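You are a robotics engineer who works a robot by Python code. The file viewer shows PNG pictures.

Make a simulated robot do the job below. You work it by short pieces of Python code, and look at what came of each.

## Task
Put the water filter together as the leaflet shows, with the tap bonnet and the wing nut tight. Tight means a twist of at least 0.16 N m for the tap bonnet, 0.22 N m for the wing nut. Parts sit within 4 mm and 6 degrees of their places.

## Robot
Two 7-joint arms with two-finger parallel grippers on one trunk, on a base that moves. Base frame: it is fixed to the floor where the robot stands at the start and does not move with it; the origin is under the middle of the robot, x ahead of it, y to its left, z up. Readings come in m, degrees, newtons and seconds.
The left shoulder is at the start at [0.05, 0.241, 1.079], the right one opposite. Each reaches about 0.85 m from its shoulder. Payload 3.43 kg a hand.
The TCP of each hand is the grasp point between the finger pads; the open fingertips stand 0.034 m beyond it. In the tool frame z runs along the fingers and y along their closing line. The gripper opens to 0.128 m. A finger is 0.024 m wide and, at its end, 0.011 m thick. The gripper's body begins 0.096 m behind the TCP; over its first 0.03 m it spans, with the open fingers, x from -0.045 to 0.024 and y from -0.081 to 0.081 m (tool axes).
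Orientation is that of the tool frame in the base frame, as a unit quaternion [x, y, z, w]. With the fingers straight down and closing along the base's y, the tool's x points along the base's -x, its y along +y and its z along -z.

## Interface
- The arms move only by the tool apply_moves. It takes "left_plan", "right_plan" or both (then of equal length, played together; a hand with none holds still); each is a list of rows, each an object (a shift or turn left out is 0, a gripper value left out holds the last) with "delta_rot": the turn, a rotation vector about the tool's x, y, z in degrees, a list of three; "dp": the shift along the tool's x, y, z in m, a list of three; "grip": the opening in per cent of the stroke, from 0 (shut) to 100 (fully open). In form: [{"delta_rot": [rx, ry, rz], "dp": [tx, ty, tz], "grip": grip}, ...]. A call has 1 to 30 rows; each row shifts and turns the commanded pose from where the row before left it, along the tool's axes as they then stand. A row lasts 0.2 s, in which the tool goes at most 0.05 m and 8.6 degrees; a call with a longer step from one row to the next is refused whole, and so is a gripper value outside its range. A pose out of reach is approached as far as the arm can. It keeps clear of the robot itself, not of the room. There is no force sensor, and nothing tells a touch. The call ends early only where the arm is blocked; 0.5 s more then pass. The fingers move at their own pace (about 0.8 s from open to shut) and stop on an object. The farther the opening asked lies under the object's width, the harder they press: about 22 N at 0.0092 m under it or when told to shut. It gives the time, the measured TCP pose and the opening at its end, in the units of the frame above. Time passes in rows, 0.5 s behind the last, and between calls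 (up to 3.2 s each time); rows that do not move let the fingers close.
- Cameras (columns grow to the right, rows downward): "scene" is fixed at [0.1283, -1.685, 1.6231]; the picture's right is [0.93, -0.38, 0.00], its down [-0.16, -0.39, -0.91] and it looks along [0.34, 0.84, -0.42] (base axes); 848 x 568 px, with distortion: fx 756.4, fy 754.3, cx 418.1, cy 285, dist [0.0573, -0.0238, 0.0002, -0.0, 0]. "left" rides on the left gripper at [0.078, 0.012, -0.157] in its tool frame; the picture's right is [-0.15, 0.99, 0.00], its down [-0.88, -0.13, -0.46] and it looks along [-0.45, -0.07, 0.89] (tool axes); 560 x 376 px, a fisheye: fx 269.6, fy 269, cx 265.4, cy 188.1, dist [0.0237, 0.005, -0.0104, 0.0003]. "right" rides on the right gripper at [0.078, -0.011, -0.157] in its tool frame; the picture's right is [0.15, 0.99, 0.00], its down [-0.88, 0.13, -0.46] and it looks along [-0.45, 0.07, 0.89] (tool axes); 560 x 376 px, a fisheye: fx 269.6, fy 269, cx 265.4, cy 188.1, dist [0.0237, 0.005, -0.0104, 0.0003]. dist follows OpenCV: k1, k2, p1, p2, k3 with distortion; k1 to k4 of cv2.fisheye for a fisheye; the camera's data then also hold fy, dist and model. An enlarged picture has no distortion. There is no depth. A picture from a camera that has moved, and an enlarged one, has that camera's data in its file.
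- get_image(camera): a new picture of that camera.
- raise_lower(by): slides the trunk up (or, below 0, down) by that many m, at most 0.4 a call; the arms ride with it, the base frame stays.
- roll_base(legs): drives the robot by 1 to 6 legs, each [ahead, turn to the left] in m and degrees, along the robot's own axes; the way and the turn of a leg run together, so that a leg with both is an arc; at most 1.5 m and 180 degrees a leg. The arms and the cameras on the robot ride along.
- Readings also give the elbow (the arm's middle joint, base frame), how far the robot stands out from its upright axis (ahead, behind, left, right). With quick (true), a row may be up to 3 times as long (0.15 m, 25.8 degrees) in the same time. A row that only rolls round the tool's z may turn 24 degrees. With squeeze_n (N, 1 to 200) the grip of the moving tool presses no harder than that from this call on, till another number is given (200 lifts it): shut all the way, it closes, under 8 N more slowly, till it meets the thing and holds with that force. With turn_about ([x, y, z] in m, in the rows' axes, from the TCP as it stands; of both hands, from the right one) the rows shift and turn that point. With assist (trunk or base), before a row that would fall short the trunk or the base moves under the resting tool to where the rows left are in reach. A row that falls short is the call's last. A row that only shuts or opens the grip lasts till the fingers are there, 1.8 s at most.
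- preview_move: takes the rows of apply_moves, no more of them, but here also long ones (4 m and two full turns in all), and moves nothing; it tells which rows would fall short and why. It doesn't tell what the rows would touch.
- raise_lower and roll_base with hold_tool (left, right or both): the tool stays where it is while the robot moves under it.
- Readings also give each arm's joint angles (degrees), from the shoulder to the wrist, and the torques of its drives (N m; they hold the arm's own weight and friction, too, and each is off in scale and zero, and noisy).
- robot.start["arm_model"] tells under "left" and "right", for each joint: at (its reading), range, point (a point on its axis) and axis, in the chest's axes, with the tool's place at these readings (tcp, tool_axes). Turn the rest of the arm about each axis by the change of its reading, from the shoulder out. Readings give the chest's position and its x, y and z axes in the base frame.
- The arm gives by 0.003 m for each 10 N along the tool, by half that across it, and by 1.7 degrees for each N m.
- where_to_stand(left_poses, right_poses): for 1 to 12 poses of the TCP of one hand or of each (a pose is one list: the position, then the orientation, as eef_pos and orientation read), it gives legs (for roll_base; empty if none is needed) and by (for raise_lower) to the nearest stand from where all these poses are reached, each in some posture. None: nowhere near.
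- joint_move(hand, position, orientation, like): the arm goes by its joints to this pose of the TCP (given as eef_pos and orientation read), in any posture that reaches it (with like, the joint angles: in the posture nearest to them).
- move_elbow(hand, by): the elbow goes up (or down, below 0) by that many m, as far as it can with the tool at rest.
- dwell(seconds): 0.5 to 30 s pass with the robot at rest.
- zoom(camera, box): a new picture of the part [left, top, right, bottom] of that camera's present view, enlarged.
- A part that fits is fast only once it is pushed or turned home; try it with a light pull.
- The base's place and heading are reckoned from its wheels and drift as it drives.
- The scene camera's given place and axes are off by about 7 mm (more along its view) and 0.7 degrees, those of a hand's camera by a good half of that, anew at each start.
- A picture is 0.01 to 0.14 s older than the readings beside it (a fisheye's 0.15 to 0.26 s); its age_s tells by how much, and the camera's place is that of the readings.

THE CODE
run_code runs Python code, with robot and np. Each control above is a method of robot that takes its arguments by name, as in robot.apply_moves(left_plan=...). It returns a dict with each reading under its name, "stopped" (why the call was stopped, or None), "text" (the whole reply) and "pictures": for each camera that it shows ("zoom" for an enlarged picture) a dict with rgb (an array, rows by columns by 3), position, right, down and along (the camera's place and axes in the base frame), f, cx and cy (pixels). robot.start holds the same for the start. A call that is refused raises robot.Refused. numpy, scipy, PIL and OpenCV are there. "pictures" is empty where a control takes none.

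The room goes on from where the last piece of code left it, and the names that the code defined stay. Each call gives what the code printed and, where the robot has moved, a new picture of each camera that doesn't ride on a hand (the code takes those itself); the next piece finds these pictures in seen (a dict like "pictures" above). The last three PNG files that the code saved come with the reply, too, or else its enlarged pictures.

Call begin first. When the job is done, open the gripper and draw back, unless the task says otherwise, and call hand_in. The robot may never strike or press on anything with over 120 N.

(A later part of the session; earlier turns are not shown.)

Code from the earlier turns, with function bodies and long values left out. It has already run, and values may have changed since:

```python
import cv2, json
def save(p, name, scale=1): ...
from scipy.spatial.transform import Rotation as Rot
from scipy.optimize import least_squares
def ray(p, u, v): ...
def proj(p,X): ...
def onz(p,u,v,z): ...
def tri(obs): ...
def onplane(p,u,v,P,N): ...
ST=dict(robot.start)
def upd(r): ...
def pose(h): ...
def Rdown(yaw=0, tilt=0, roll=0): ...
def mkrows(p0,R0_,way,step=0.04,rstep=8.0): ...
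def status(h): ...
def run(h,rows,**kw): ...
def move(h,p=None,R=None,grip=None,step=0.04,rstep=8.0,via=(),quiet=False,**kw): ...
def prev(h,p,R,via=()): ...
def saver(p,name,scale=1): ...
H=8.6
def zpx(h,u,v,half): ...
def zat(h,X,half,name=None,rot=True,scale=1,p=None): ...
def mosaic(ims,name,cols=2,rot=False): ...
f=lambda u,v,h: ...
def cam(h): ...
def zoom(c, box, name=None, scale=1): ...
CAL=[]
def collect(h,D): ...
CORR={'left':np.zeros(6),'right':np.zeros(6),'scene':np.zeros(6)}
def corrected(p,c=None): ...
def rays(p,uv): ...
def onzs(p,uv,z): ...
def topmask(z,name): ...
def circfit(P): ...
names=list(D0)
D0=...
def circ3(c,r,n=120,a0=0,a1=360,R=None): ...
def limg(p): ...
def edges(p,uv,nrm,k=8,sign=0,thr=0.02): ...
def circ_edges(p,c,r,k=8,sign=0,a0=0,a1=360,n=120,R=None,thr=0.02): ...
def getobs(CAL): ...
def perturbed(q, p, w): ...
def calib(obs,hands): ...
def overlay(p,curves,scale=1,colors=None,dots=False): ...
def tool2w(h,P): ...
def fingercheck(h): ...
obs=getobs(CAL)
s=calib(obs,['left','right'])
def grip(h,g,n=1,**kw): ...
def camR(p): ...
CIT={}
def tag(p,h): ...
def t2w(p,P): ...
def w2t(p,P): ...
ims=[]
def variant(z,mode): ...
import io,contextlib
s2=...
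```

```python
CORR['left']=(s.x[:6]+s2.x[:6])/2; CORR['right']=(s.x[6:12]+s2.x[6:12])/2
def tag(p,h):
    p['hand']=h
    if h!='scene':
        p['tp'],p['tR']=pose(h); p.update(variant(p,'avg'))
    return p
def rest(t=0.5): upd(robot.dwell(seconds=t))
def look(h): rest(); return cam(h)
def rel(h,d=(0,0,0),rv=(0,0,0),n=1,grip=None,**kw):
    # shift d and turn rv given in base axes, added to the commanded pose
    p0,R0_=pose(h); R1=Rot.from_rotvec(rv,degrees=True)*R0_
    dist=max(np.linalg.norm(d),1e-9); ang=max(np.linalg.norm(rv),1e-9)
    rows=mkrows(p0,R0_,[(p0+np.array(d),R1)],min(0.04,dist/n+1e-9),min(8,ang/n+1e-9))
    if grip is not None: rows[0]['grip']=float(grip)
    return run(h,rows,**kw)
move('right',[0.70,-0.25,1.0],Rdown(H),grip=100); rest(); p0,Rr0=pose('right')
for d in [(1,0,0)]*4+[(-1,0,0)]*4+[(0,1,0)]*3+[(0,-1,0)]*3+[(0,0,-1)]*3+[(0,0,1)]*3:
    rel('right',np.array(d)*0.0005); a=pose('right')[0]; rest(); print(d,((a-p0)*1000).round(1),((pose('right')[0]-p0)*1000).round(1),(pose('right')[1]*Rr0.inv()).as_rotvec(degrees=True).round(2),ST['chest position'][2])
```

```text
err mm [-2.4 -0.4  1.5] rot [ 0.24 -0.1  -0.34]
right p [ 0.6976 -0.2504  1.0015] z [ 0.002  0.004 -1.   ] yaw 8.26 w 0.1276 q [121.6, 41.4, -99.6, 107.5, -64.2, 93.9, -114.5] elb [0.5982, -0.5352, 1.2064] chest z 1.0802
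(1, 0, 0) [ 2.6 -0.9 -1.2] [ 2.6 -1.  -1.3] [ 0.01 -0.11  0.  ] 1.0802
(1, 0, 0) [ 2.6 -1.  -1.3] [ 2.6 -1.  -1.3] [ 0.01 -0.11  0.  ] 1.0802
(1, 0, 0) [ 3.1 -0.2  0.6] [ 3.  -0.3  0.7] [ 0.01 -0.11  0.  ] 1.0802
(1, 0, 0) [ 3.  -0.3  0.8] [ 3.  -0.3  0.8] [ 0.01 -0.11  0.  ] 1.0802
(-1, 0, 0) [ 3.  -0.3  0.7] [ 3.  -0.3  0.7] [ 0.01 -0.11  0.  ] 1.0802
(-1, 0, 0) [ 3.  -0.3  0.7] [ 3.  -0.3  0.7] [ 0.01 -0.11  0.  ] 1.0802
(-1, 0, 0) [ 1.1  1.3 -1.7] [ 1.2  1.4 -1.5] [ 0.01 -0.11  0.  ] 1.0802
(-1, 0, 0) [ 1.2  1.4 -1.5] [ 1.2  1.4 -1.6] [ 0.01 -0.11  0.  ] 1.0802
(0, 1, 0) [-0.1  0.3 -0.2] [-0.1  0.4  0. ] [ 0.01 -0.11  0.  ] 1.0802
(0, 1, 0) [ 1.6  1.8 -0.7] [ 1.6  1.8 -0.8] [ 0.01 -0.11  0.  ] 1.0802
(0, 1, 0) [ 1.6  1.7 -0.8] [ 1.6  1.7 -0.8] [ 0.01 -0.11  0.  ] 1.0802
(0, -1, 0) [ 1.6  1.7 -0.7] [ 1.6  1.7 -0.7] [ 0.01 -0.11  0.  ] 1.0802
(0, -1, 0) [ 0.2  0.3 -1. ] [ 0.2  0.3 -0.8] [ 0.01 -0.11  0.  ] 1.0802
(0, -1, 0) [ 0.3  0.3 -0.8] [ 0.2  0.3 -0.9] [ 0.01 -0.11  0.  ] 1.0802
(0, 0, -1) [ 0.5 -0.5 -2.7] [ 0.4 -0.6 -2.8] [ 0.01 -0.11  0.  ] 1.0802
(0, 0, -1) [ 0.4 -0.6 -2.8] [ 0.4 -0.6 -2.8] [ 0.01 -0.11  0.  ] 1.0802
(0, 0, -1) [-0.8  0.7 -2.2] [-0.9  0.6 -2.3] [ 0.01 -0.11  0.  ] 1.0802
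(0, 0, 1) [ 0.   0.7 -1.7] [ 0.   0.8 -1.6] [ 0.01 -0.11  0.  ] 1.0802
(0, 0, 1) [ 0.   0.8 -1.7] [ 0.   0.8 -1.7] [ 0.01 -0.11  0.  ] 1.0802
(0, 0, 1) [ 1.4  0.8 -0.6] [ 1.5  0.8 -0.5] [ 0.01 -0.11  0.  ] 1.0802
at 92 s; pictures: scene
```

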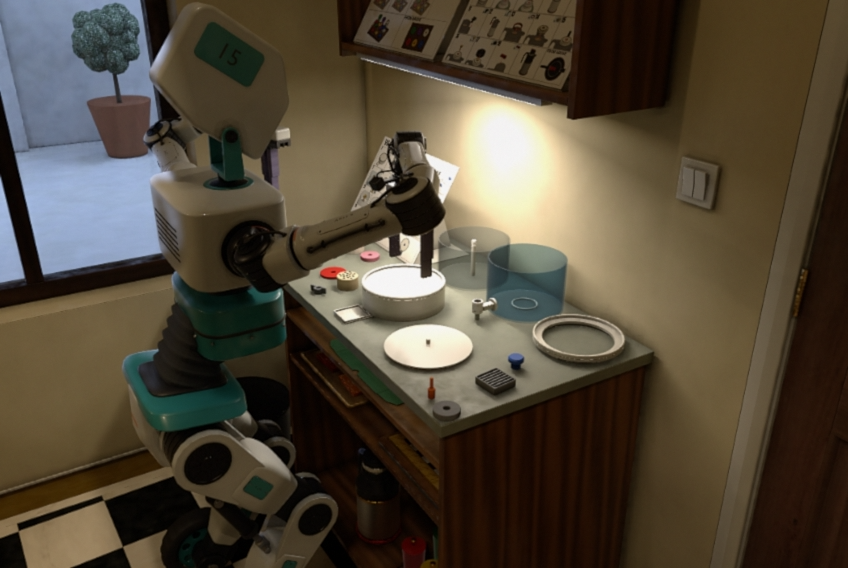

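```python
p=look('right'); save(p,'r.png',1.5)
X=np.array([0.6,-0.125,0.805]); u,v=proj(p,X)[0]; print(u,v)
X2=np.array([0.645,-0.52,0.81]); u2,v2=proj(p,X2)[0]; print(u2,v2)
def g(z): return cv2.GaussianBlur(cv2.cvtColor(np.asarray(z['rgb']).astype(np.uint8),cv2.COLOR_RGB2GRAY).astype(np.float32),(0,0),1.2)
def shift(a,b):
    W=np.eye(2,3,dtype=np.float32); cc,W=cv2.findTransformECC(g(a),g(b),W,cv2.MOTION_TRANSLATION,(3,100,1e-6)); return W[:,2]
za=zpx('right',u,v,30); p0,Rr0=pose('right'); cmd=np.zeros(3)
for d in [(1,0,0)]*4+[(-1,0,0)]*4+[(0,1,0)]*4+[(0,-1,0)]*4:
    rel('right',np.array(d)*0.0005); rest(); cmd+=np.array(d)*0.5
    zb=zpx('right',u,v,30); sh=shift(za,zb); q=corrected(za)
    dd=onz(q,280,280,0.805)-onz(q,280+sh[0],280+sh[1],0.805)
    print(cmd,'read',((pose('right')[0]-p0)*1000).round(1),'seen',(dd*1000).round(2)[:2])
```

```text
376.3054523644578 80.74846008497884
89.39575004595662 41.79910885626094
[0.5 0.  0. ] read [-1.  -1.5 -1.9] seen [ 0.97 -0.38]
[1. 0. 0.] read [-1.  -1.6 -1.9] seen [ 0.97 -0.38]
[1.5 0.  0. ] read [ 0.1 -1.   1. ] seen [ 1.94 -0.8 ]
[2. 0. 0.] read [ 0.1 -1.   1. ] seen [ 1.95 -0.79]
[1.5 0.  0. ] read [ 0.1 -0.9  1. ] seen [ 1.93 -0.77]
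[1. 0. 0.] read [ 0.1 -0.9  1. ] seen [ 1.9  -0.78]
[0.5 0.  0. ] read [ 0.1 -1.   0. ] seen [ 0.93 -0.36]
[0. 0. 0.] read [ 0.1 -1.  -0.1] seen [ 0.93 -0.39]
[0.  0.5 0. ] read [ 0.1 -1.1 -0.1] seen [ 0.95 -0.4 ]
[0. 1. 0.] read [-0.7 -0.4  0.5] seen [0.65 0.17]
[0.  1.5 0. ] read [-0.1  0.7 -1.4] seen [1.09 1.09]
[0. 2. 0.] read [-0.1  0.7 -1.3] seen [1.08 1.08]
[0.  1.5 0. ] read [-0.1  0.6 -1.3] seen [1.11 1.08]
[0. 1. 0.] read [-0.1  0.6 -1.3] seen [1.1  1.07]
[0.  0.5 0. ] read [-0.1 -0.6 -0.8] seen [0.71 0.14]
[0. 0. 0.] read [-0.1 -0.6 -0.8] seen [0.69 0.16]
at 107 s; pictures: scene, r.png
```

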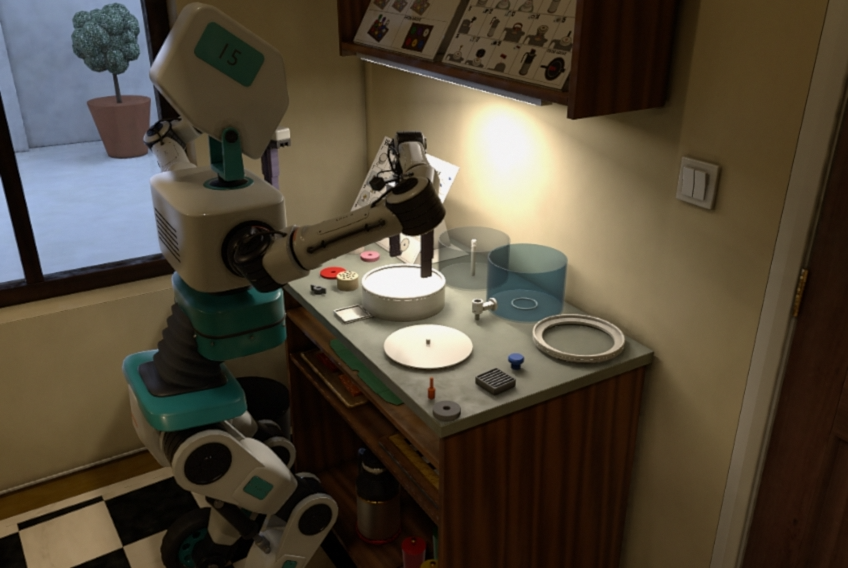

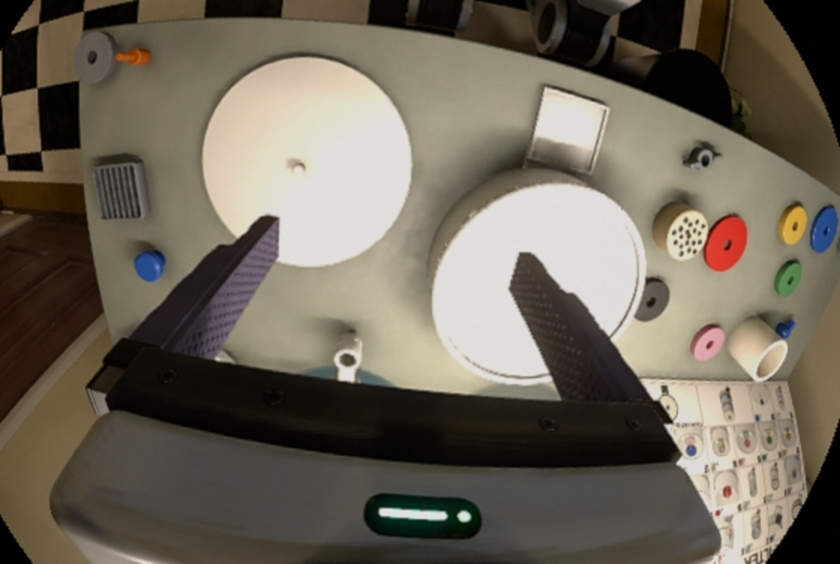

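```python
def meas(h): return np.array(ST[h+'_eef_pos'],float), Rot.from_quat(ST[h+'_orientation'])
class Trk:
    def __init__(s,h): s.h=h; s.reset()
    def reset(s,p=None,R=None):
        if p is None: p,R=meas(s.h)
        s.p=np.array(p,float); s.R=R; s.Tp=np.zeros(3); s.TR=Rot.identity(); s.log=[]; s.p0=s.p.copy(); s.R0=R; s.seg=getattr(s,'seg',0)+1; s.last=None; s.free=True
        s.add(s.p,s.R)
    def step(s,rows):
        for r in rows:
            s.Tp=s.Tp+s.TR.apply(r.get('dp',[0,0,0])); s.TR=s.TR*Rot.from_rotvec(r.get('delta_rot',[0,0,0]),degrees=True)
        s.p=s.p0+s.R0.apply(s.Tp); s.R=s.R0*s.TR
    def add(s,p,R):
        s.log.append((s.Tp.copy(),s.TR,np.array(p),R)); L=s.log[-80:]
        TP=np.array([l[0] for l in L]); MP=np.array([l[2] for l in L]); TR=Rot.concatenate([l[1] for l in L]); MR=Rot.concatenate([l[3] for l in L])
        def f(x):
            R=Rot.from_rotvec(x[3:])*s.R0
            return np.r_[((s.p0+x[:3]+R.apply(TP)-MP)/0.0007).ravel(),((R*TR*MR.inv()).as_rotvec()/np.radians(0.13)).ravel()]
        o=least_squares(f,np.zeros(6),x_scale=0.001,loss='soft_l1',f_scale=2); s.res=o.fun
        s.p0=s.p0+o.x[:3]; s.R0=Rot.from_rotvec(o.x[3:])*s.R0; s.step([])
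TK={h:Trk(h) for h in('left','right')}
def pose(h): return TK[h].p.copy(),TK[h].R
def dev(h):
    p,R=meas(h); return ((p-TK[h].p)*1000).round(1),(R*TK[h].R.inv()).as_rotvec(degrees=True).round(2)
class Short(Exception): pass
def run(h,rows,free=True,**kw):
    r=None; T=TK[h]
    for i in range(0,len(rows),30):
        r=upd(robot.apply_moves(**{h+'_plan':rows[i:i+30]},**kw)); T.step(rows[i:i+30])
        d,a=dev(h)
        if r.get('stopped') or 'short' in r['text'] or (free and (np.linalg.norm(d)>5 or np.linalg.norm(a)>2)):
            print('!!',h,d,a,[x for x in r['text'].split('\n') if 'short' in x or 'stopped' in x]); T.reset(); raise Short()
    if free and any(np.linalg.norm(x.get('dp',[0,0,0]))>0.0021 for x in rows): T.add(*meas(h))
    T.free=free
    return r
def status(h):
    p,R=pose(h); z=R.apply([0,0,1])
    print(h,'cmd',p,'z',z.round(3),'yaw %.2f'%np.degrees(np.arctan2(-R.apply([0,1,0])[0],R.apply([0,1,0])[1])),'dev',*dev(h),'w',ST[h+'_width'],'q',ST[h+'_joint angles'],'elb',ST[h+'_elbow'],'cz',ST['chest position'][2])
def move(h,p=None,R=None,grip=None,step=0.04,rstep=8.0,via=(),quiet=False,free=True,check=True,**kw):
    p0,R0_=pose(h)
    p=p0 if p is None else np.array(p,float); R=R0_ if R is None else R
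    via=list(via)
    if not via and 0<np.linalg.norm(p-p0)<0.0025 and free: via=[(p+[0,0,0.003],R)]
    if check and (np.linalg.norm(p-p0)>0.02 or (R*R0_.inv()).magnitude()>0.2 or via):
        t=prev(h,p,R,via)
        if 'every row' not in t: print('PREVIEW',t); raise Short()
    rows=mkrows(p0,R0_,via+[(p,R)],step,rstep)
    if grip is not None: rows[0]['grip']=float(grip)
    r=run(h,rows,free=free,**kw)
    if not quiet: status(h)
    return r
def rel(h,d=(0,0,0),rv=(0,0,0),**kw):
    p,R=pose(h); return move(h,p+np.array(d),Rot.from_rotvec(rv,degrees=True)*R,**kw)
def setpose(p,tp,tR):
    Rm,t=CIT[p['hand']]; p['tp']=tp; p['tR']=tR; p['position']=tp+tR.apply(t); p['right'],p['down'],p['along']=(tR*Rm).as_matrix().T; return p
def tag(p,h):
    p['hand']=h
    if h!='scene':
        T=TK[h]; Rm,t=CIT[h]; Rc=camR(p)*Rm.inv(); pc=np.array(p['position'])-Rc.apply(t)
        key=(len(T.log),T.seg)
        if T.free and T.last!=key and np.linalg.norm(pc-T.p)<0.004: T.add(pc,Rc); T.last=(len(T.log),T.seg)
        p['T']=(T.seg,T.Tp.copy(),T.TR); p['meas']=meas(h); p['campose']=(pc,Rc)
        if T.free: setpose(p,*pose(h))
        else: setpose(p,(pc+meas(h)[0])/2,Rot.concatenate([Rc,meas(h)[1]]).mean())
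    return p
def retag(p):
    h=p['hand']; T=TK[h]
    if h!='scene' and p['T'][0]==T.seg: setpose(p,T.p0+T.R0.apply(p['T'][1]),T.R0*p['T'][2])
    return p
OLD=CAL; CAL=[]
def tryviews(h,L):
    for P,R in L:
        try: move(h,P,R)
        except Short: continue
        collect(h,D0)
tryviews('right',[([0.66,-0.02,1.0],Rdown(H,0,5)),([0.62,0.02,0.97],Rdown(H+40,25,0)),([0.66,0.06,0.93],Rdown(H-20,10,25)),([0.68,0.10,0.92],Rdown(H-70,-20,20)),([0.60,0.13,0.90],Rdown(H-90,-25)),([0.58,0.12,0.95],Rdown(H-170,0,-15)),([0.62,0.08,0.93],Rdown(H-120,-20,0)),([0.63,0.11,0.88],Rdown(H-20,10,15))])
move('right',[0.70,-0.30,1.0],Rdown(H),via=[([0.65,0.0,1.0],Rdown(H))])
print(TK['right'].res[:len(TK['right'].res)//2].reshape(-1,3).std(0)*0.7,TK['right'].res[len(TK['right'].res)//2:].reshape(-1,3).std(0)*0.13)
```

```text
right cmd [ 0.6594 -0.0203  0.9996] z [-0.016  0.083 -0.996] yaw 8.51 dev [-0.8 -0.4  0.3] [-0.33  0.14 -0.25] w 0.1276 q [118.8, 3.8, -95.7, 83.5, -59.8, 85.6, -101.5] elb [0.6297, -0.3356, 1.2234] cz 1.077
right cmd [0.6198 0.02   0.9704] z [ 0.28   0.318 -0.906] yaw 48.65 dev [-0.3 -0.1  1.5] [ 0.05 -0.27  0.13] w 0.1276 q [120.4, 4.8, -95.7, 108.1, -85.1, 66.9, -114.0] elb [0.625, -0.3436, 1.2352] cz 1.0797
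right cmd [0.6601 0.0599 0.9302] z [ 0.252  0.374 -0.893] yaw -11.43 dev [ 0.3 -0.3  0.6] [ 0.01  0.21 -0.01] w 0.1276 q [113.8, 1.2, -100.9, 98.4, -89.1, 59.3, -57.0] elb [0.6384, -0.3203, 1.1999] cz 1.0792
right cmd [0.6798 0.0999 0.9199] z [ 0.119  0.454 -0.883] yaw -61.37 dev [-0.8 -0.9 -0.5] [ 0.02 -0.13  0.11] w 0.1276 q [106.3, -1.2, -99.0, 85.8, -83.0, 55.8, -25.2] elb [0.6524, -0.3063, 1.1613] cz 1.0792
right cmd [0.6    0.13   0.8998] z [-0.063  0.418 -0.906] yaw -81.39 dev [ 0.3  0.4 -1.5] [-0.01  0.14  0.07] w 0.1276 q [104.5, -8.9, -98.1, 82.9, -74.1, 56.8, -0.3] elb [0.6384, -0.2657, 1.1515] cz 1.0775
right cmd [0.5801 0.12   0.95  ] z [-0.083  0.245 -0.966] yaw -161.42 dev [ 0.8 -0.6 -0.5] [ 0.11  0.04 -0.24] w 0.1276 q [117.0, -15.4, -99.5, 74.3, -56.1, 67.5, 74.6] elb [0.6059, -0.238, 1.2065] cz 1.0796
right cmd [0.62   0.0799 0.9299] z [ 0.125  0.319 -0.94 ] yaw -111.40 dev [-0.4 -0.7 -1.5] [ 0.17 -0.22  0.01] w 0.1276 q [116.4, -5.0, -101.4, 92.5, -75.8, 59.6, 36.3] elb [0.624, -0.2913, 1.2096] cz 1.0796
right cmd [0.63   0.11   0.8801] z [ 0.221  0.215 -0.951] yaw -11.39 dev [ 0.6 -0.1  3. ] [-0.82 -0.16  0.17] w 0.1274 q [108.9, -16.6, -101.9, 80.4, -84.7, 68.2, -61.4] elb [0.617, -0.227, 1.1708] cz 1.0797
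right cmd [ 0.7002 -0.3     1.0001] z [-0.  0. -1.] yaw 8.61 dev [ 1.6 -0.9  0.6] [ 0.11  0.01 -0.01] w 0.1275 q [115.0, 50.1, -90.8, 109.4, -68.3, 101.6, -118.5] elb [0.5838, -0.5701, 1.1678] cz 1.0784
[0.7648 0.9832 1.3598] [0.2862 0.1368 0.1384]
at 130 s; pictures: scene, 412_zoom.png, 413_zoom.png, 414_zoom.png
```

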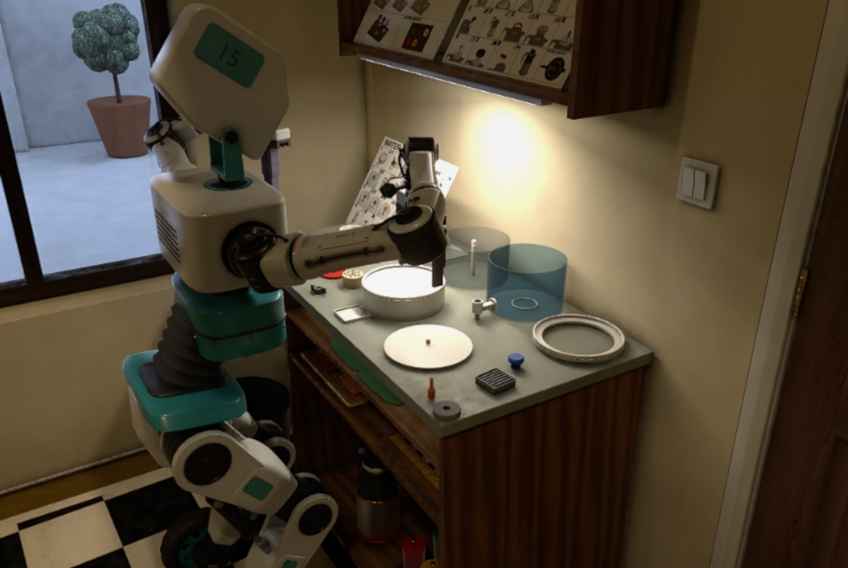

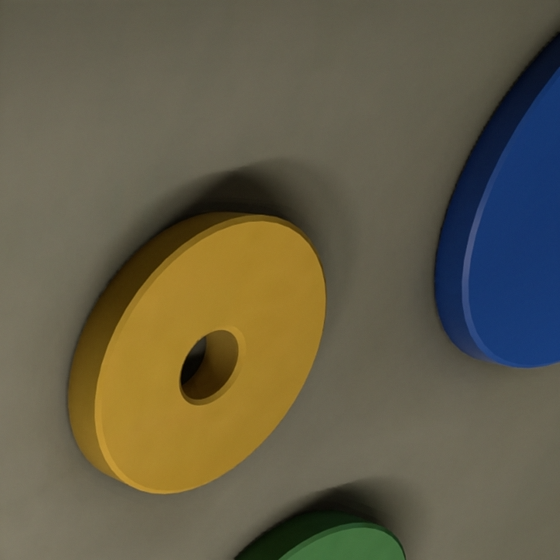

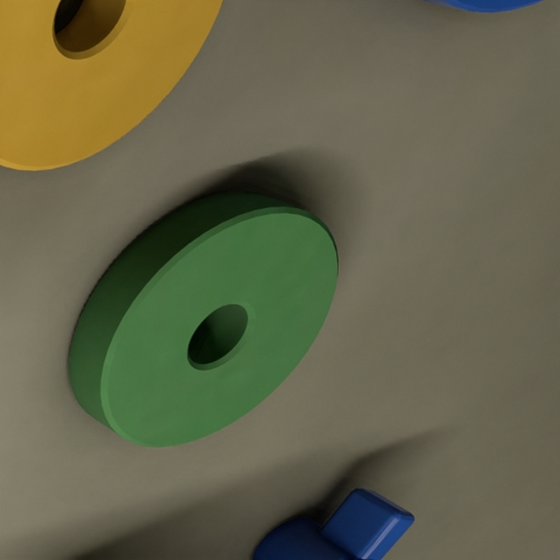

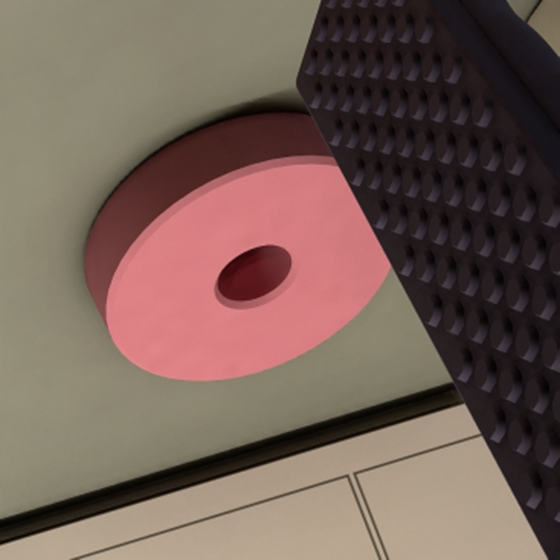

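```python
CAL=CAL[:-1]
T=TK['right']; T.log=T.log[:-3]+T.log[-1:]; T.add(*T.log.pop()[2:])
zoom('scene',[290,235,400,310],'z1.png')
p=look('left'); save(p,'l.png',1.5)
```

```text
at 131 s; pictures: scene, z1.png, l.png
```

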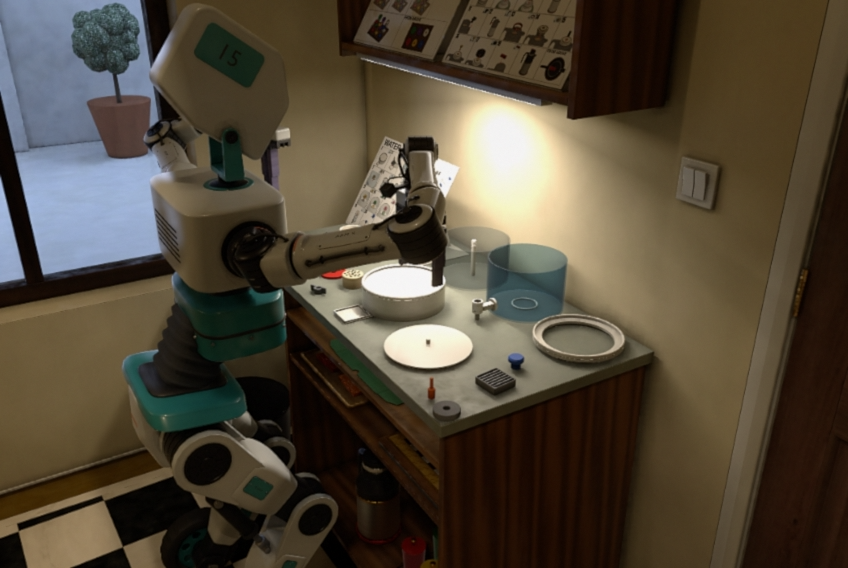

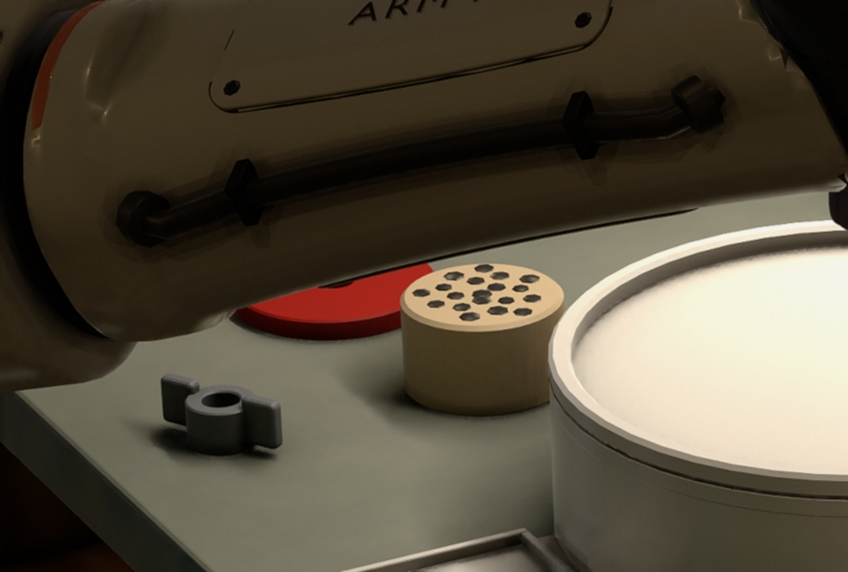

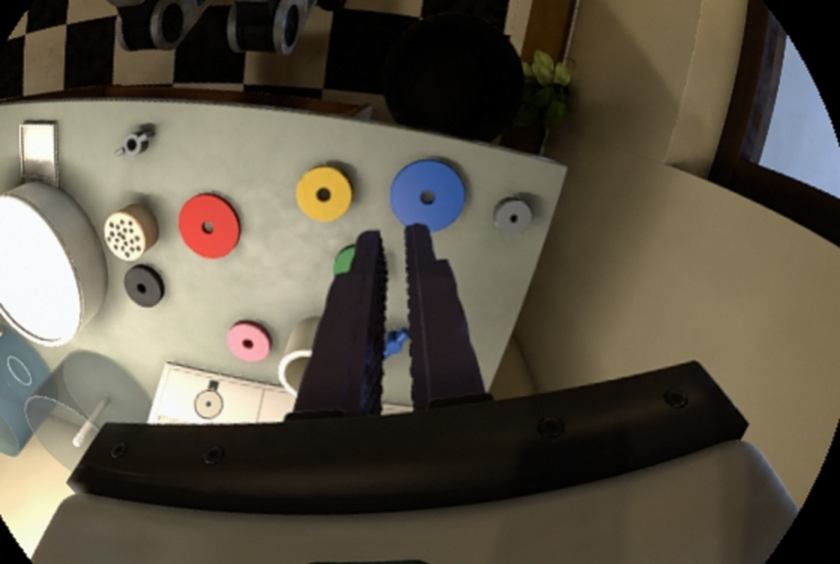

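```python
NV=np.array([np.cos(np.radians(H)),np.sin(np.radians(H)),0]); TV=np.array([-NV[1],NV[0],0])
# name: x,y,r_out,z0,z1,r_in
OB=dict(bonnet=[0.513,0.42,.02,.8,.82,0],blue=[.5315,.347,.036,.8,.809,0],yellow=[.559,.252,.027,.8,.813,0],green=[.6257,.307,.027,.8,.813,0],red=[.6295,.14,.036,.8,.809,0],pink=[.7574,.207,.027,.8,.813,0],
 sleeve=[.725,.275,.036,.8,.87,0],handle=[.69,.35,.025,.8,.826,0],wing=[.56,.036,.024,.8,.82,0],stone=[.652,.038,.028,.8,.836,0],black=[.72,.06,.027,.8,.813,0],base=[.745,-.09,.098,.8,.862,0],tray=[.6,-.122,.04,.8,.81,0],
 lid=[.706,-.339,.09,.8,.81,0],lidpin=[.706,-.339,.005,.8,.824,0],spindle=[.635,-.523,.008,.8,.84,0],grey=[.643,-.58,.027,.8,.813,0],grille=[.776,-.525,.04,.8,.817,0],knob=[.846,-.48,.017,.8,.826,0],ring=[1.026,-.438,.098,.8,.825,0.07],
 tank=[1.012,-.223,.088,.8,.925,0.082],tap=[.877,-.234,.02,.8,.85,0],upper=[.972,-.016,.088,.8,.915,0.082],rod=[.972,-.016,.006,.8,.905,0])
def handpts(w,h):
    P=[]
    for sg in(-1,1):
        for z in np.arange(0.034,-0.097,-0.005):
            t=0.011 if z>0.012 else (0.017 if z>-0.03 else 0.024)
            for x in(-.012,0,.012):
                for y in(0,t/2,t): P.append([x,sg*(w/2+y),z])
    for z in(-.096,-.111,-.126,-.15):
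        for x in(-.045,-.02,0,.024):
            for y in np.linspace(-.081,.081,13): P.append([x,y,z])
    for z in(-.14,-.16,-.19):
        for x in(.05,.075,.10):
            for y in(-.03,0,.03): P.append([x,y,z])
    for z in np.arange(-.17,-.30,-.025):
        for a in np.arange(0,6.28,0.52): P.append([.052*np.cos(a),.052*np.sin(a),z])
    return np.array(P)
def clear(P,ignore=()):
    out={}
    for n,(x,y,r,z0,z1,ri) in OB.items():
        if n in ignore: continue
        rr=np.hypot(P[:,0]-x,P[:,1]-y); dr=np.maximum(rr-r,ri-rr if ri else -1); dz=np.maximum(P[:,2]-z1,z0-P[:,2])
        d=np.where((dr>0)&(dz>0),np.hypot(dr,dz),np.maximum(dr,dz)); out[n]=d.min()
    a=P@NV; b=P@TV
    if 'table' not in ignore: out['table']=(P[:,2]-0.80).min()
    out['cabinet']=np.maximum(0.815-a,1.30-P[:,2]).min(); out['wall']=(1.055-a).min()
    out['leaflet']=np.maximum.reduce([(0.855+(P[:,2]-.8)*0.55-a)*0.87,P[:,2]-1.06,-0.01-b]).min()
    return out
def pathclear(h,way,w,ignore=()):
    p,R=pose(h); HP=handpts(w,h); best={}
    for r in mkrows(p,R,way,0.008,4):
        p=p+R.apply(r['dp']); R=R*Rot.from_rotvec(r['delta_rot'],degrees=True)
        for k,v in clear(p+R.apply(HP),ignore).items(): best[k]=min(best.get(k,9),v)
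    return best
_move=move
def move(h,p=None,R=None,grip=None,via=(),ignore=(),margin=0.006,**kw):
    p0,R0_=pose(h); p=p0 if p is None else np.array(p,float); R=R0_ if R is None else R
    for w in {ST[h+'_width']}|({grip*0.00128} if grip is not None else set()):
        bad={k:round(float(v),4) for k,v in pathclear(h,list(via)+[(p,R)],w,ignore).items() if v<margin}
        if bad: print('CLEARANCE',bad); raise Short()
    return _move(h,p,R,grip=grip,via=via,**kw)
grip('left',100)
tryviews('left',[([0.62,0.24,1.0],Rdown(H)),([0.62,0.27,0.96],Rdown(H+50)),([0.56,0.24,0.93],Rdown(H+170)),([0.60,0.16,0.95],Rdown(H+90,15)),([0.62,0.27,0.94],Rdown(H+90,-25)),([0.60,0.20,0.93],Rdown(H+60,0,25)),([0.66,0.22,0.95],Rdown(H+20,0,-25)),([0.60,0.24,0.92],Rdown(H,25)),([0.66,0.17,0.93],Rdown(H-25,-10)),([0.63,0.14,0.885],Rdown(H+10))])
move('left',[0.60,0.20,1.0],Rdown(H+20))
for c in CAL:
    for z in c['z'].values(): retag(z)
obs=getobs(CAL); s=calib(obs,['left','right']); print(s.cost)
save(cam('left'),'l.png')
```

```text
left cmd [0.6197 0.2404 0.9996] z [-0.001  0.    -1.   ] yaw 8.64 dev [-0.6  0.7 -0.6] [-0.02  0.06  0.07] w 0.1281 q [139.8, 62.1, -122.1, 107.0, -65.7, 96.7, -140.2] elb [0.3556, 0.3783, 1.1949] cz 1.079
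left cmd [0.6197 0.2701 0.9602] z [-0.    -0.001 -1.   ] yaw 58.64 dev [-1.   0.2  0.7] [-0.13  0.03  0.18] w 0.1281 q [137.1, 66.8, -124.9, 107.4, -71.0, 93.9, -94.0] elb [0.3442, 0.3893, 1.1693] cz 1.0764
left cmd [0.5603 0.2399 0.9302] z [ 0.001 -0.    -1.   ] yaw 178.64 dev [ 1.3 -0.3  1. ] [-0.1  -0.19  0.22] w 0.1281 q [137.9, 76.4, -124.0, 124.4, -74.4, 94.6, 35.7] elb [0.3071, 0.4012, 1.1354] cz 1.0764
left cmd [0.6002 0.16   0.9501] z [-0.039  0.256 -0.966] yaw 98.62 dev [ 0.9 -0.   0.5] [0.21 0.09 0.06] w 0.1281 q [128.2, 47.3, -114.5, 120.3, -72.0, 96.1, -24.1] elb [0.4327, 0.3407, 1.2089] cz 1.0783
left cmd [0.6199 0.2701 0.9402] z [ 0.064 -0.418 -0.906] yaw 98.62 dev [-1.1  1.3  1.6] [-0.18 -0.54  0.14] w 0.1281 q [120.3, 79.5, -111.0, 99.9, -59.7, 88.4, -69.0] elb [0.306, 0.4074, 1.1105] cz 1.0783
left cmd [0.5999 0.2    0.9299] z [-0.393  0.154 -0.906] yaw 68.62 dev [-1.6  0.4 -1. ] [-0.04 -0.07  0.2 ] w 0.1281 q [119.7, 46.8, -117.5, 101.8, -63.4, 105.2, -70.8] elb [0.4517, 0.343, 1.1851] cz 1.0788
left cmd [0.66   0.2201 0.9501] z [ 0.203 -0.371 -0.906] yaw 28.60 dev [0.1 2.  1.4] [-0.19 -0.32  0.05] w 0.1281 q [115.3, 75.5, -103.7, 106.7, -65.0, 78.7, -129.4] elb [0.3312, 0.4058, 1.1132] cz 1.0788
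left cmd [0.6    0.2401 0.9201] z [ 0.418  0.063 -0.906] yaw 8.60 dev [-0.6  0.8  0.7] [-0.12 -0.02 -0.05] w 0.1281 q [116.4, 88.2, -103.3, 138.2, -98.8, 81.9, -129.6] elb [0.2645, 0.4095, 1.0875] cz 1.0788
left cmd [0.6601 0.1701 0.93  ] z [-0.167  0.049 -0.985] yaw -16.38 dev [1.1 1.  0.3] [-0.23  0.11  0.24] w 0.1281 q [114.4, 46.7, -107.5, 98.9, -69.1, 97.2, -155.5] elb [0.4608, 0.3417, 1.1657] cz 1.0792
left cmd [0.6301 0.14   0.885 ] z [ 0. -0. -1.] yaw 18.61 dev [ 0.4 -0.6 -0. ] [-0.11 -0.02  0.27] w 0.1281 q [114.8, 53.8, -111.1, 118.1, -77.5, 82.6, -109.1] elb [0.4301, 0.3612, 1.1533] cz 1.0796
left cmd [0.5999 0.2    1.0001] z [ 0. -0. -1.] yaw 28.61 dev [-1.5 -0.3  0.9] [-0.46 -0.    0.21] w 0.1281 q [128.3, 63.6, -104.8, 114.0, -66.4, 101.0, -109.4] elb [0.3688, 0.3841, 1.1693] cz 1.0788
left [-3.2001  0.8054  9.0261] [-0.0175  0.032   0.3135] sd [0.2518 0.2423 0.3622] [0.0531 0.0575 0.0686]
right [ 2.1815 -0.238  -6.9221] [ 0.0672  0.491  -0.16  ] sd [0.3552 0.2676 0.3846] [0.0555 0.0696 0.073 ]
rms mm 0.19087221817774258
[[0.6298 0.1398 0.8074 0.0357]
 [0.5589 0.2521 0.8116 0.0269]
 [0.6257 0.3069 0.8118 0.0269]
 [0.758  0.2075 0.8118 0.0269]
 [0.5314 0.3465 0.8078 0.0359]]
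[[ 0.   -0.18  0.05 -0.15 -0.17  0.11 -0.1 ]
 [ 1.    0.26  0.04  0.19  0.07 -0.15 -0.05]
 [ 2.   -0.1  -0.04  0.07 -0.01 -0.09  0.05]
 [ 3.   -0.01  0.05 -0.06  0.06 -0.09 -0.08]
 [ 4.    0.14 -0.    0.11  0.13 -0.08  0.1 ]
 [ 5.    0.22  0.23 -0.09  0.06 -0.16 -0.02]
 [ 6.   -0.01 -0.33 -0.04 -0.15  0.05 -0.07]
 [ 7.   -0.08  0.12 -0.33  0.07  0.05 -0.24]
 [ 8.   -0.14 -0.14 -0.13 -0.01  0.14 -0.13]
 [ 9.    0.05 -0.2   0.1  -0.14 -0.11  0.09]
 [10.    0.07  0.01 -0.12  0.1   0.14  0.17]
 [11.    0.26  0.05 -0.06  0.05 -0.15 -0.02]
 [12.   -0.26  0.39  0.    0.13  0.19  0.13]
 [13.   -0.04  0.43  0.62  0.14 -0.15  0.05]
 [14.   -0.07  0.03  0.08 -0.16  0.06 -0.15]
 [15.    0.15 -0.26 -0.36 -0.27 -0.02  0.11]
 [16.   -0.27 -0.43  0.16 -0.19  0.05  0.11]]
223.656741045512
at 159 s; pictures: scene, l.png
```

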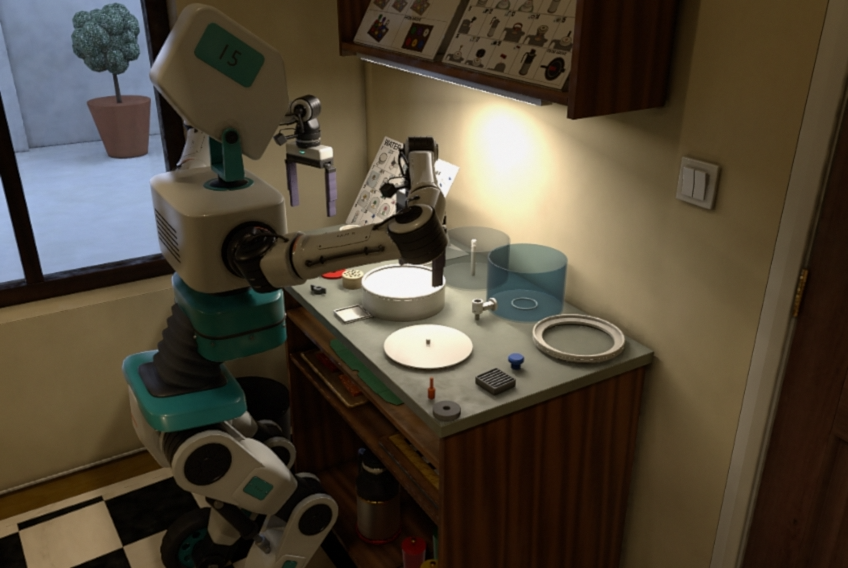

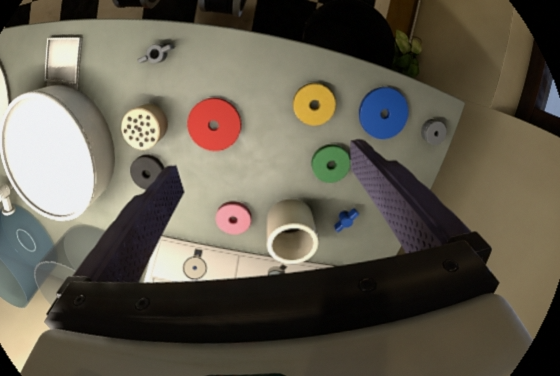

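```python
OLD2=[dict(h=c['h'],raw=c['raw'],z={n:variant(z,'avg') for n,z in c['z'].items()}) for c in OLD]
obs=getobs(OLD2+CAL)
obs=[(i,n,z,e[::2]) for i,n,z,e in obs]
buf=io.StringIO()
with contextlib.redirect_stdout(buf): s=calib(obs,['left','right'])
print('\n'.join(buf.getvalue().split('\n')[:8]))
CORR['left']=s.x[:6].copy(); CORR['right']=s.x[6:12].copy()
for n,d in zip(names,s.x[12:32].reshape(-1,4)): D0[n]=tuple(d)
def zoomat(h,X,size,p=None):
    p=p or cam(h); q=corrected(p); u,v=proj(q,X)[0]; d=np.linalg.norm(np.array(X)-q['position'])
    c=max(0.35,((np.array(X)-q['position'])@q['along'])/d)
    return zpx(h,u,v,min(187,max(10,size/d*p['f'])))
V={}
def survey(h,P,R,items,**kw):
    if P is not None or R is not None: move(h,P,R,**kw)
    p=look(h); out=[]
    for n,(X,size) in items.items():
        z=zoomat(h,X,size,p); V.setdefault(n,[]).append(z); out.append(z)
    return p,out
it=dict(grille=([.776,-.525,.81],.05),spindle=([.635,-.523,.82],.03),grey=([.643,-.58,.81],.036),knob=([.846,-.48,.815],.03),lid=([.706,-.339,.81],.11),lidpin=([.706,-.339,.815],.02))
p1,o1=survey('right',[0.74,-0.50,0.93],Rdown(H),it)
p2,o2=survey('right',[0.72,-0.47,0.92],Rdown(H-90,10),it)
mosaic([p1,p2],'a.png'); mosaic(o1,'m1.png',3); mosaic(o2,'m2.png',3)
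```

```text
left [-3.4579  0.6146  8.5194] [-0.0519  0.0561  0.3332] sd [0.2058 0.2021 0.2889] [0.0409 0.0441 0.0533]
right [ 3.1314 -0.5201 -7.178 ] [ 0.0514  0.3656 -0.1107] sd [0.2855 0.2217 0.3022] [0.0423 0.0533 0.0555]
rms mm 0.20942546459674888
[[0.6297 0.14   0.8076 0.0357]
 [0.5588 0.2523 0.8119 0.0269]
 [0.6257 0.3072 0.8121 0.0269]
 [0.758  0.2076 0.812  0.0269]
 [0.5314 0.3469 0.8081 0.0359]]
right cmd [ 0.7403 -0.5     0.9297] z [-0.  0. -1.] yaw 8.63 dev [ 1.4 -0.6 -0.5] [0.19 0.23 0.09] w 0.1275 q [107.3, 76.4, -94.3, 102.8, -82.9, 101.4, -153.0] elb [0.4903, -0.6574, 1.1017] cz 1.0789
right cmd [ 0.72   -0.47    0.9202] z [ 0.026 -0.172 -0.985] yaw -81.40 dev [ 0.2 -0.2  0.8] [-0.07 -0.07 -0.05] w 0.1275 q [109.0, 72.1, -98.0, 113.9, -88.3, 103.6, -49.2] elb [0.5106, -0.6456, 1.1143] cz 1.0789
at 164 s; pictures: scene, a.png, m1.png, m2.png
```

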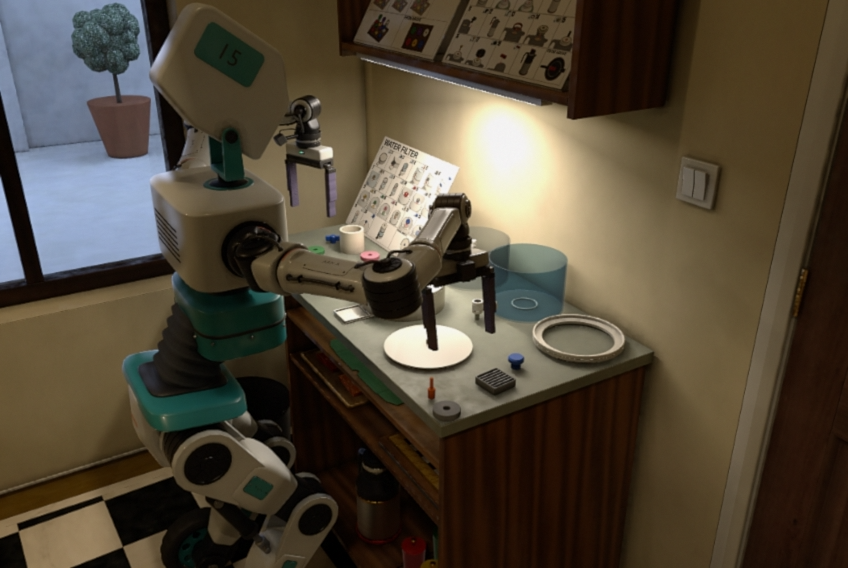

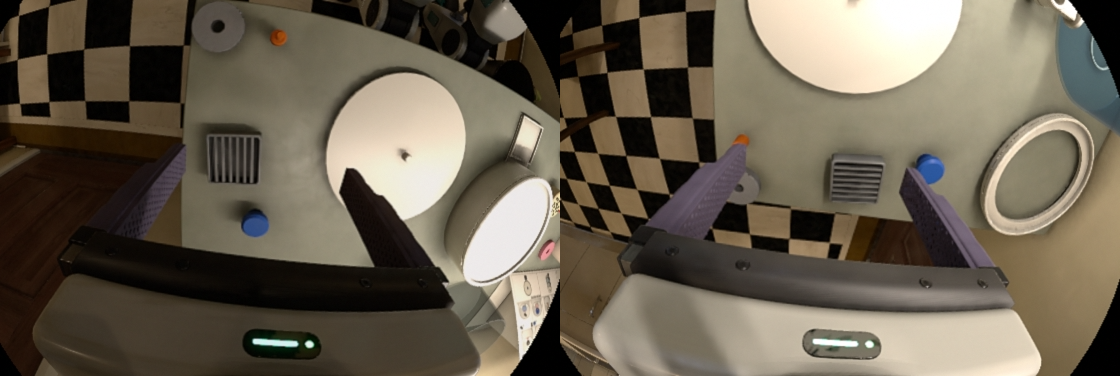

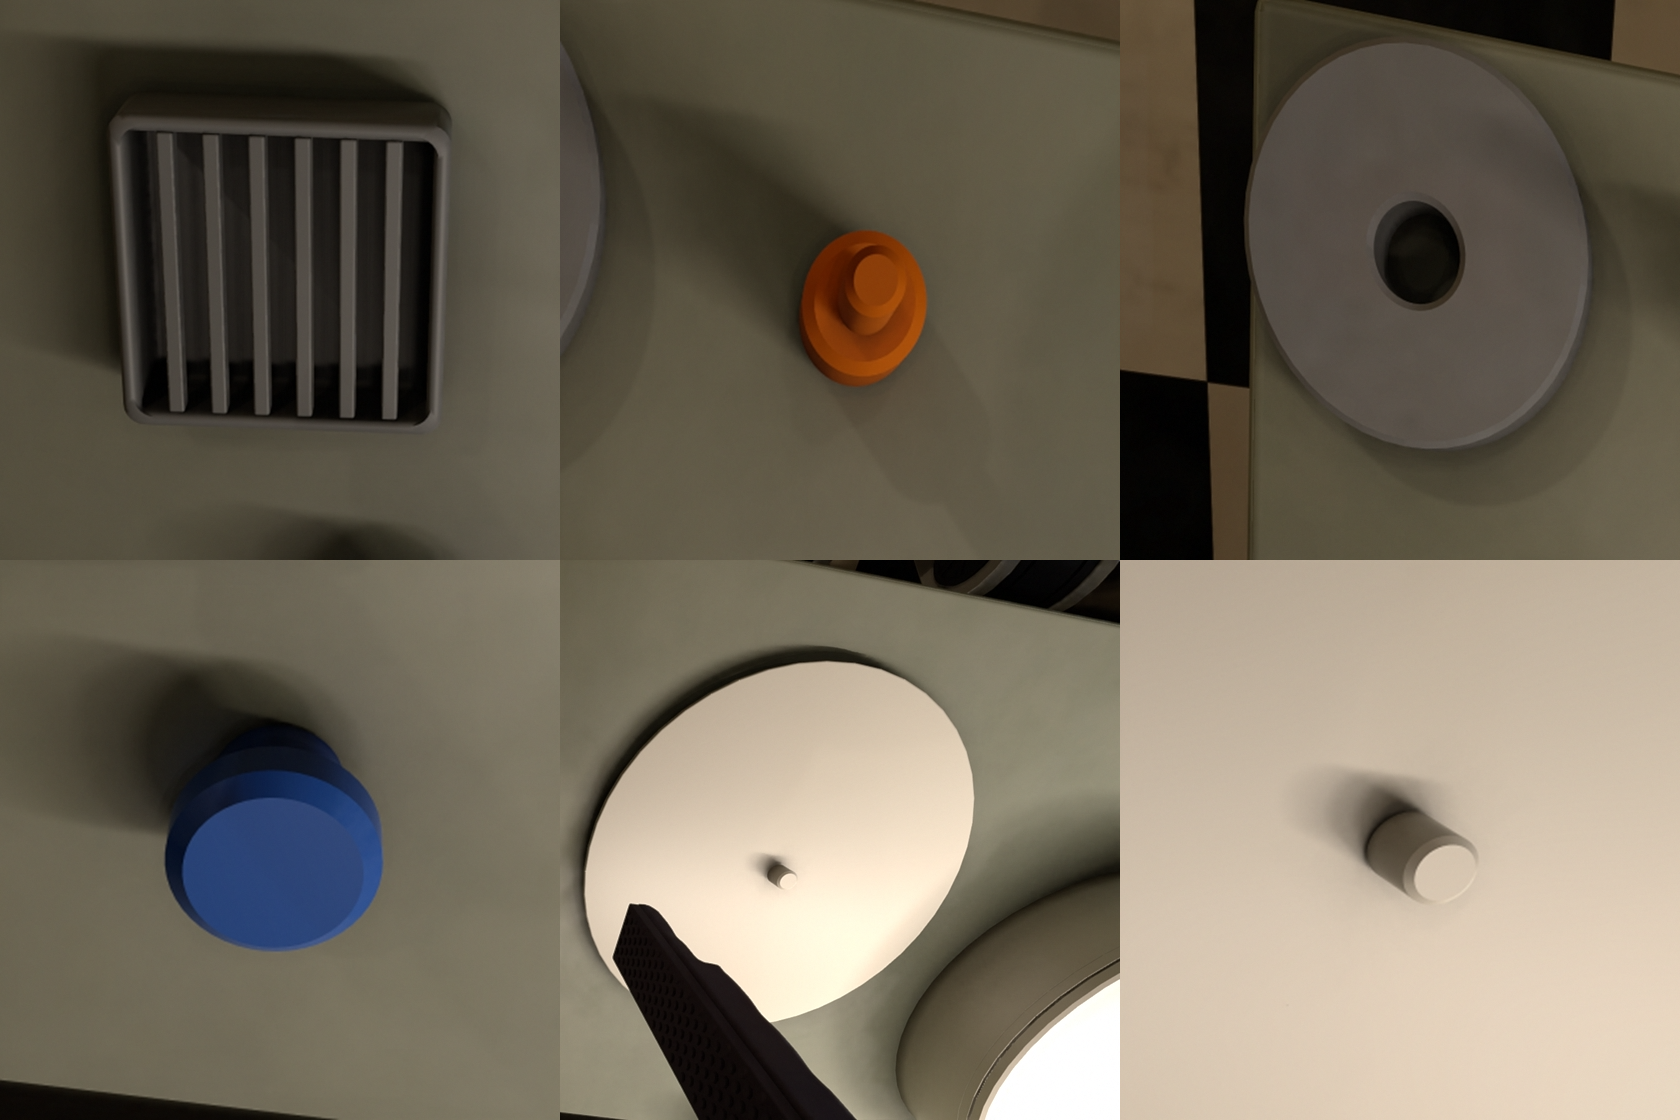

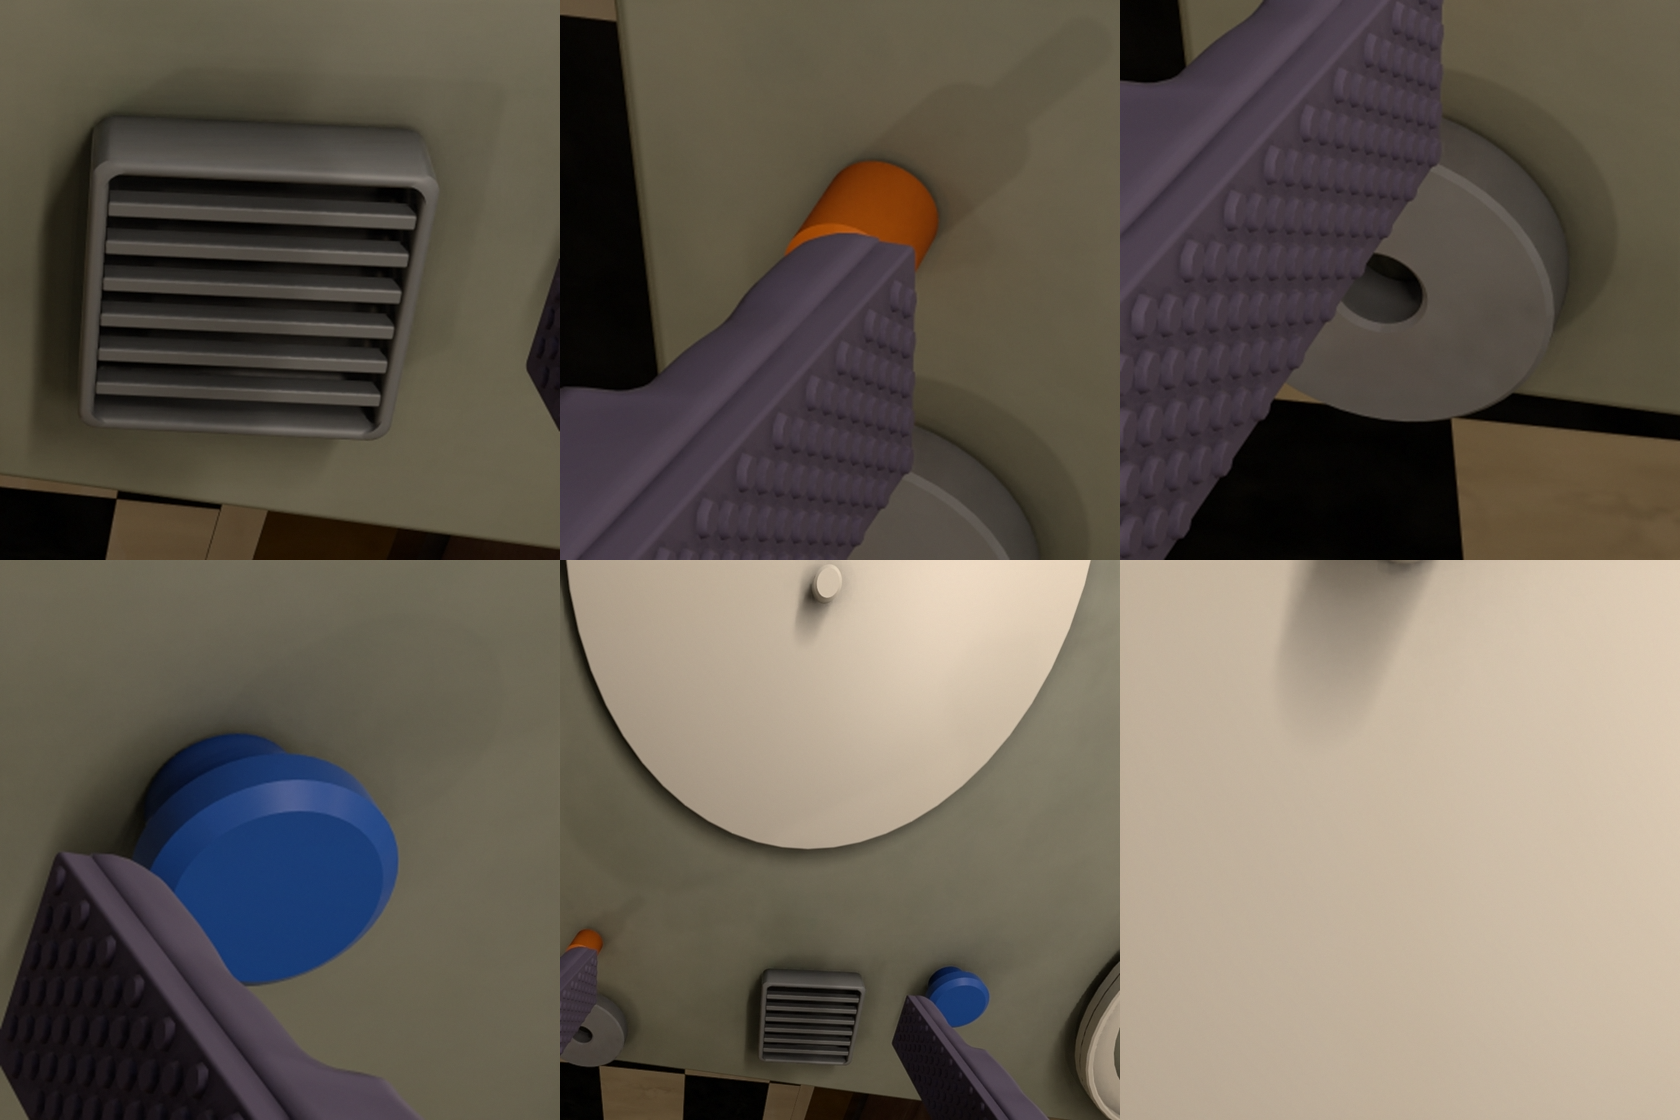

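```python
def T2(*obs):
    return tri([(corrected(p),u,v) for p,u,v in obs])
a,b=V['grille']
G=[T2((a,164,134),(b,97,386)),T2((a,177,410),(b,380,399)),T2((a,395,143),(b,110,209)),T2((a,390,418),(b,416,223))]
for x in G: print(x)
gz=np.mean([x[0][2] for x in G])
print('rim',[onz(corrected(a),u,v,gz) for u,v in [(111,140),(123,400),(451,150),(438,405),(140,114),(420,124),(150,423),(415,431)]])
a,b=V['knob']; print('knob top',T2((a,273,313),(b,275,335)))
it=dict(tray=([.60,-.122,.805],.055),base=([.745,-.09,.86],.125),lidpin=([.706,-.339,.815],.02),lid=([.706,-.339,.81],.11))
p1,o1=survey('right',[0.66,-0.20,0.97],Rdown(H),it,via=[([0.72,-0.4,0.97],Rdown(H-60))])
p2,o2=survey('right',[0.66,-0.17,0.96],Rdown(H-80,-5),it)
mosaic([p1,p2],'a.png'); mosaic(o1[:2]+o2[:2],'m1.png',2); mosaic(o1[2:]+o2[2:],'m2.png',2)
```

```text
(array([ 0.7514, -0.5525,  0.8178]), [0.0002, 0.0002])
(array([ 0.8027, -0.5389,  0.8178]), [0.0002, 0.0002])
(array([ 0.7411, -0.5139,  0.8188]), [0.0, 0.0])
(array([ 0.7922, -0.5002,  0.8188]), [0.0, 0.0])
rim [array([ 0.7552, -0.5611,  0.8183]), array([ 0.8036, -0.549 ,  0.8183]), array([ 0.7395, -0.5042,  0.8183]), array([ 0.7872, -0.4923,  0.8183]), array([ 0.7493, -0.5572,  0.8183]), array([ 0.7367, -0.5106,  0.8183]), array([ 0.8068, -0.5432,  0.8183]), array([ 0.7936, -0.4949,  0.8183])]
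knob top (array([ 0.8437, -0.4811,  0.8278]), [0.0003, 0.0003])
right cmd [ 0.66   -0.2     0.9701] z [ 0. -0. -1.] yaw 8.61 dev [-0.6  0.6  0.7] [-0.44 -0.14  0.23] w 0.1275 q [109.1, 34.2, -87.2, 112.7, -70.3, 96.5, -100.3] elb [0.6328, -0.4944, 1.1693] cz 1.0785
right cmd [ 0.66   -0.17    0.9601] z [-0.028  0.083 -0.996] yaw -71.40 dev [0.8 0.8 0.8] [-0.06 -0.01 -0.02] w 0.1275 q [113.8, 32.4, -95.0, 110.9, -66.6, 85.8, -22.3] elb [0.6314, -0.487, 1.1871] cz 1.0783
at 171 s; pictures: scene, a.png, m1.png, m2.png
```

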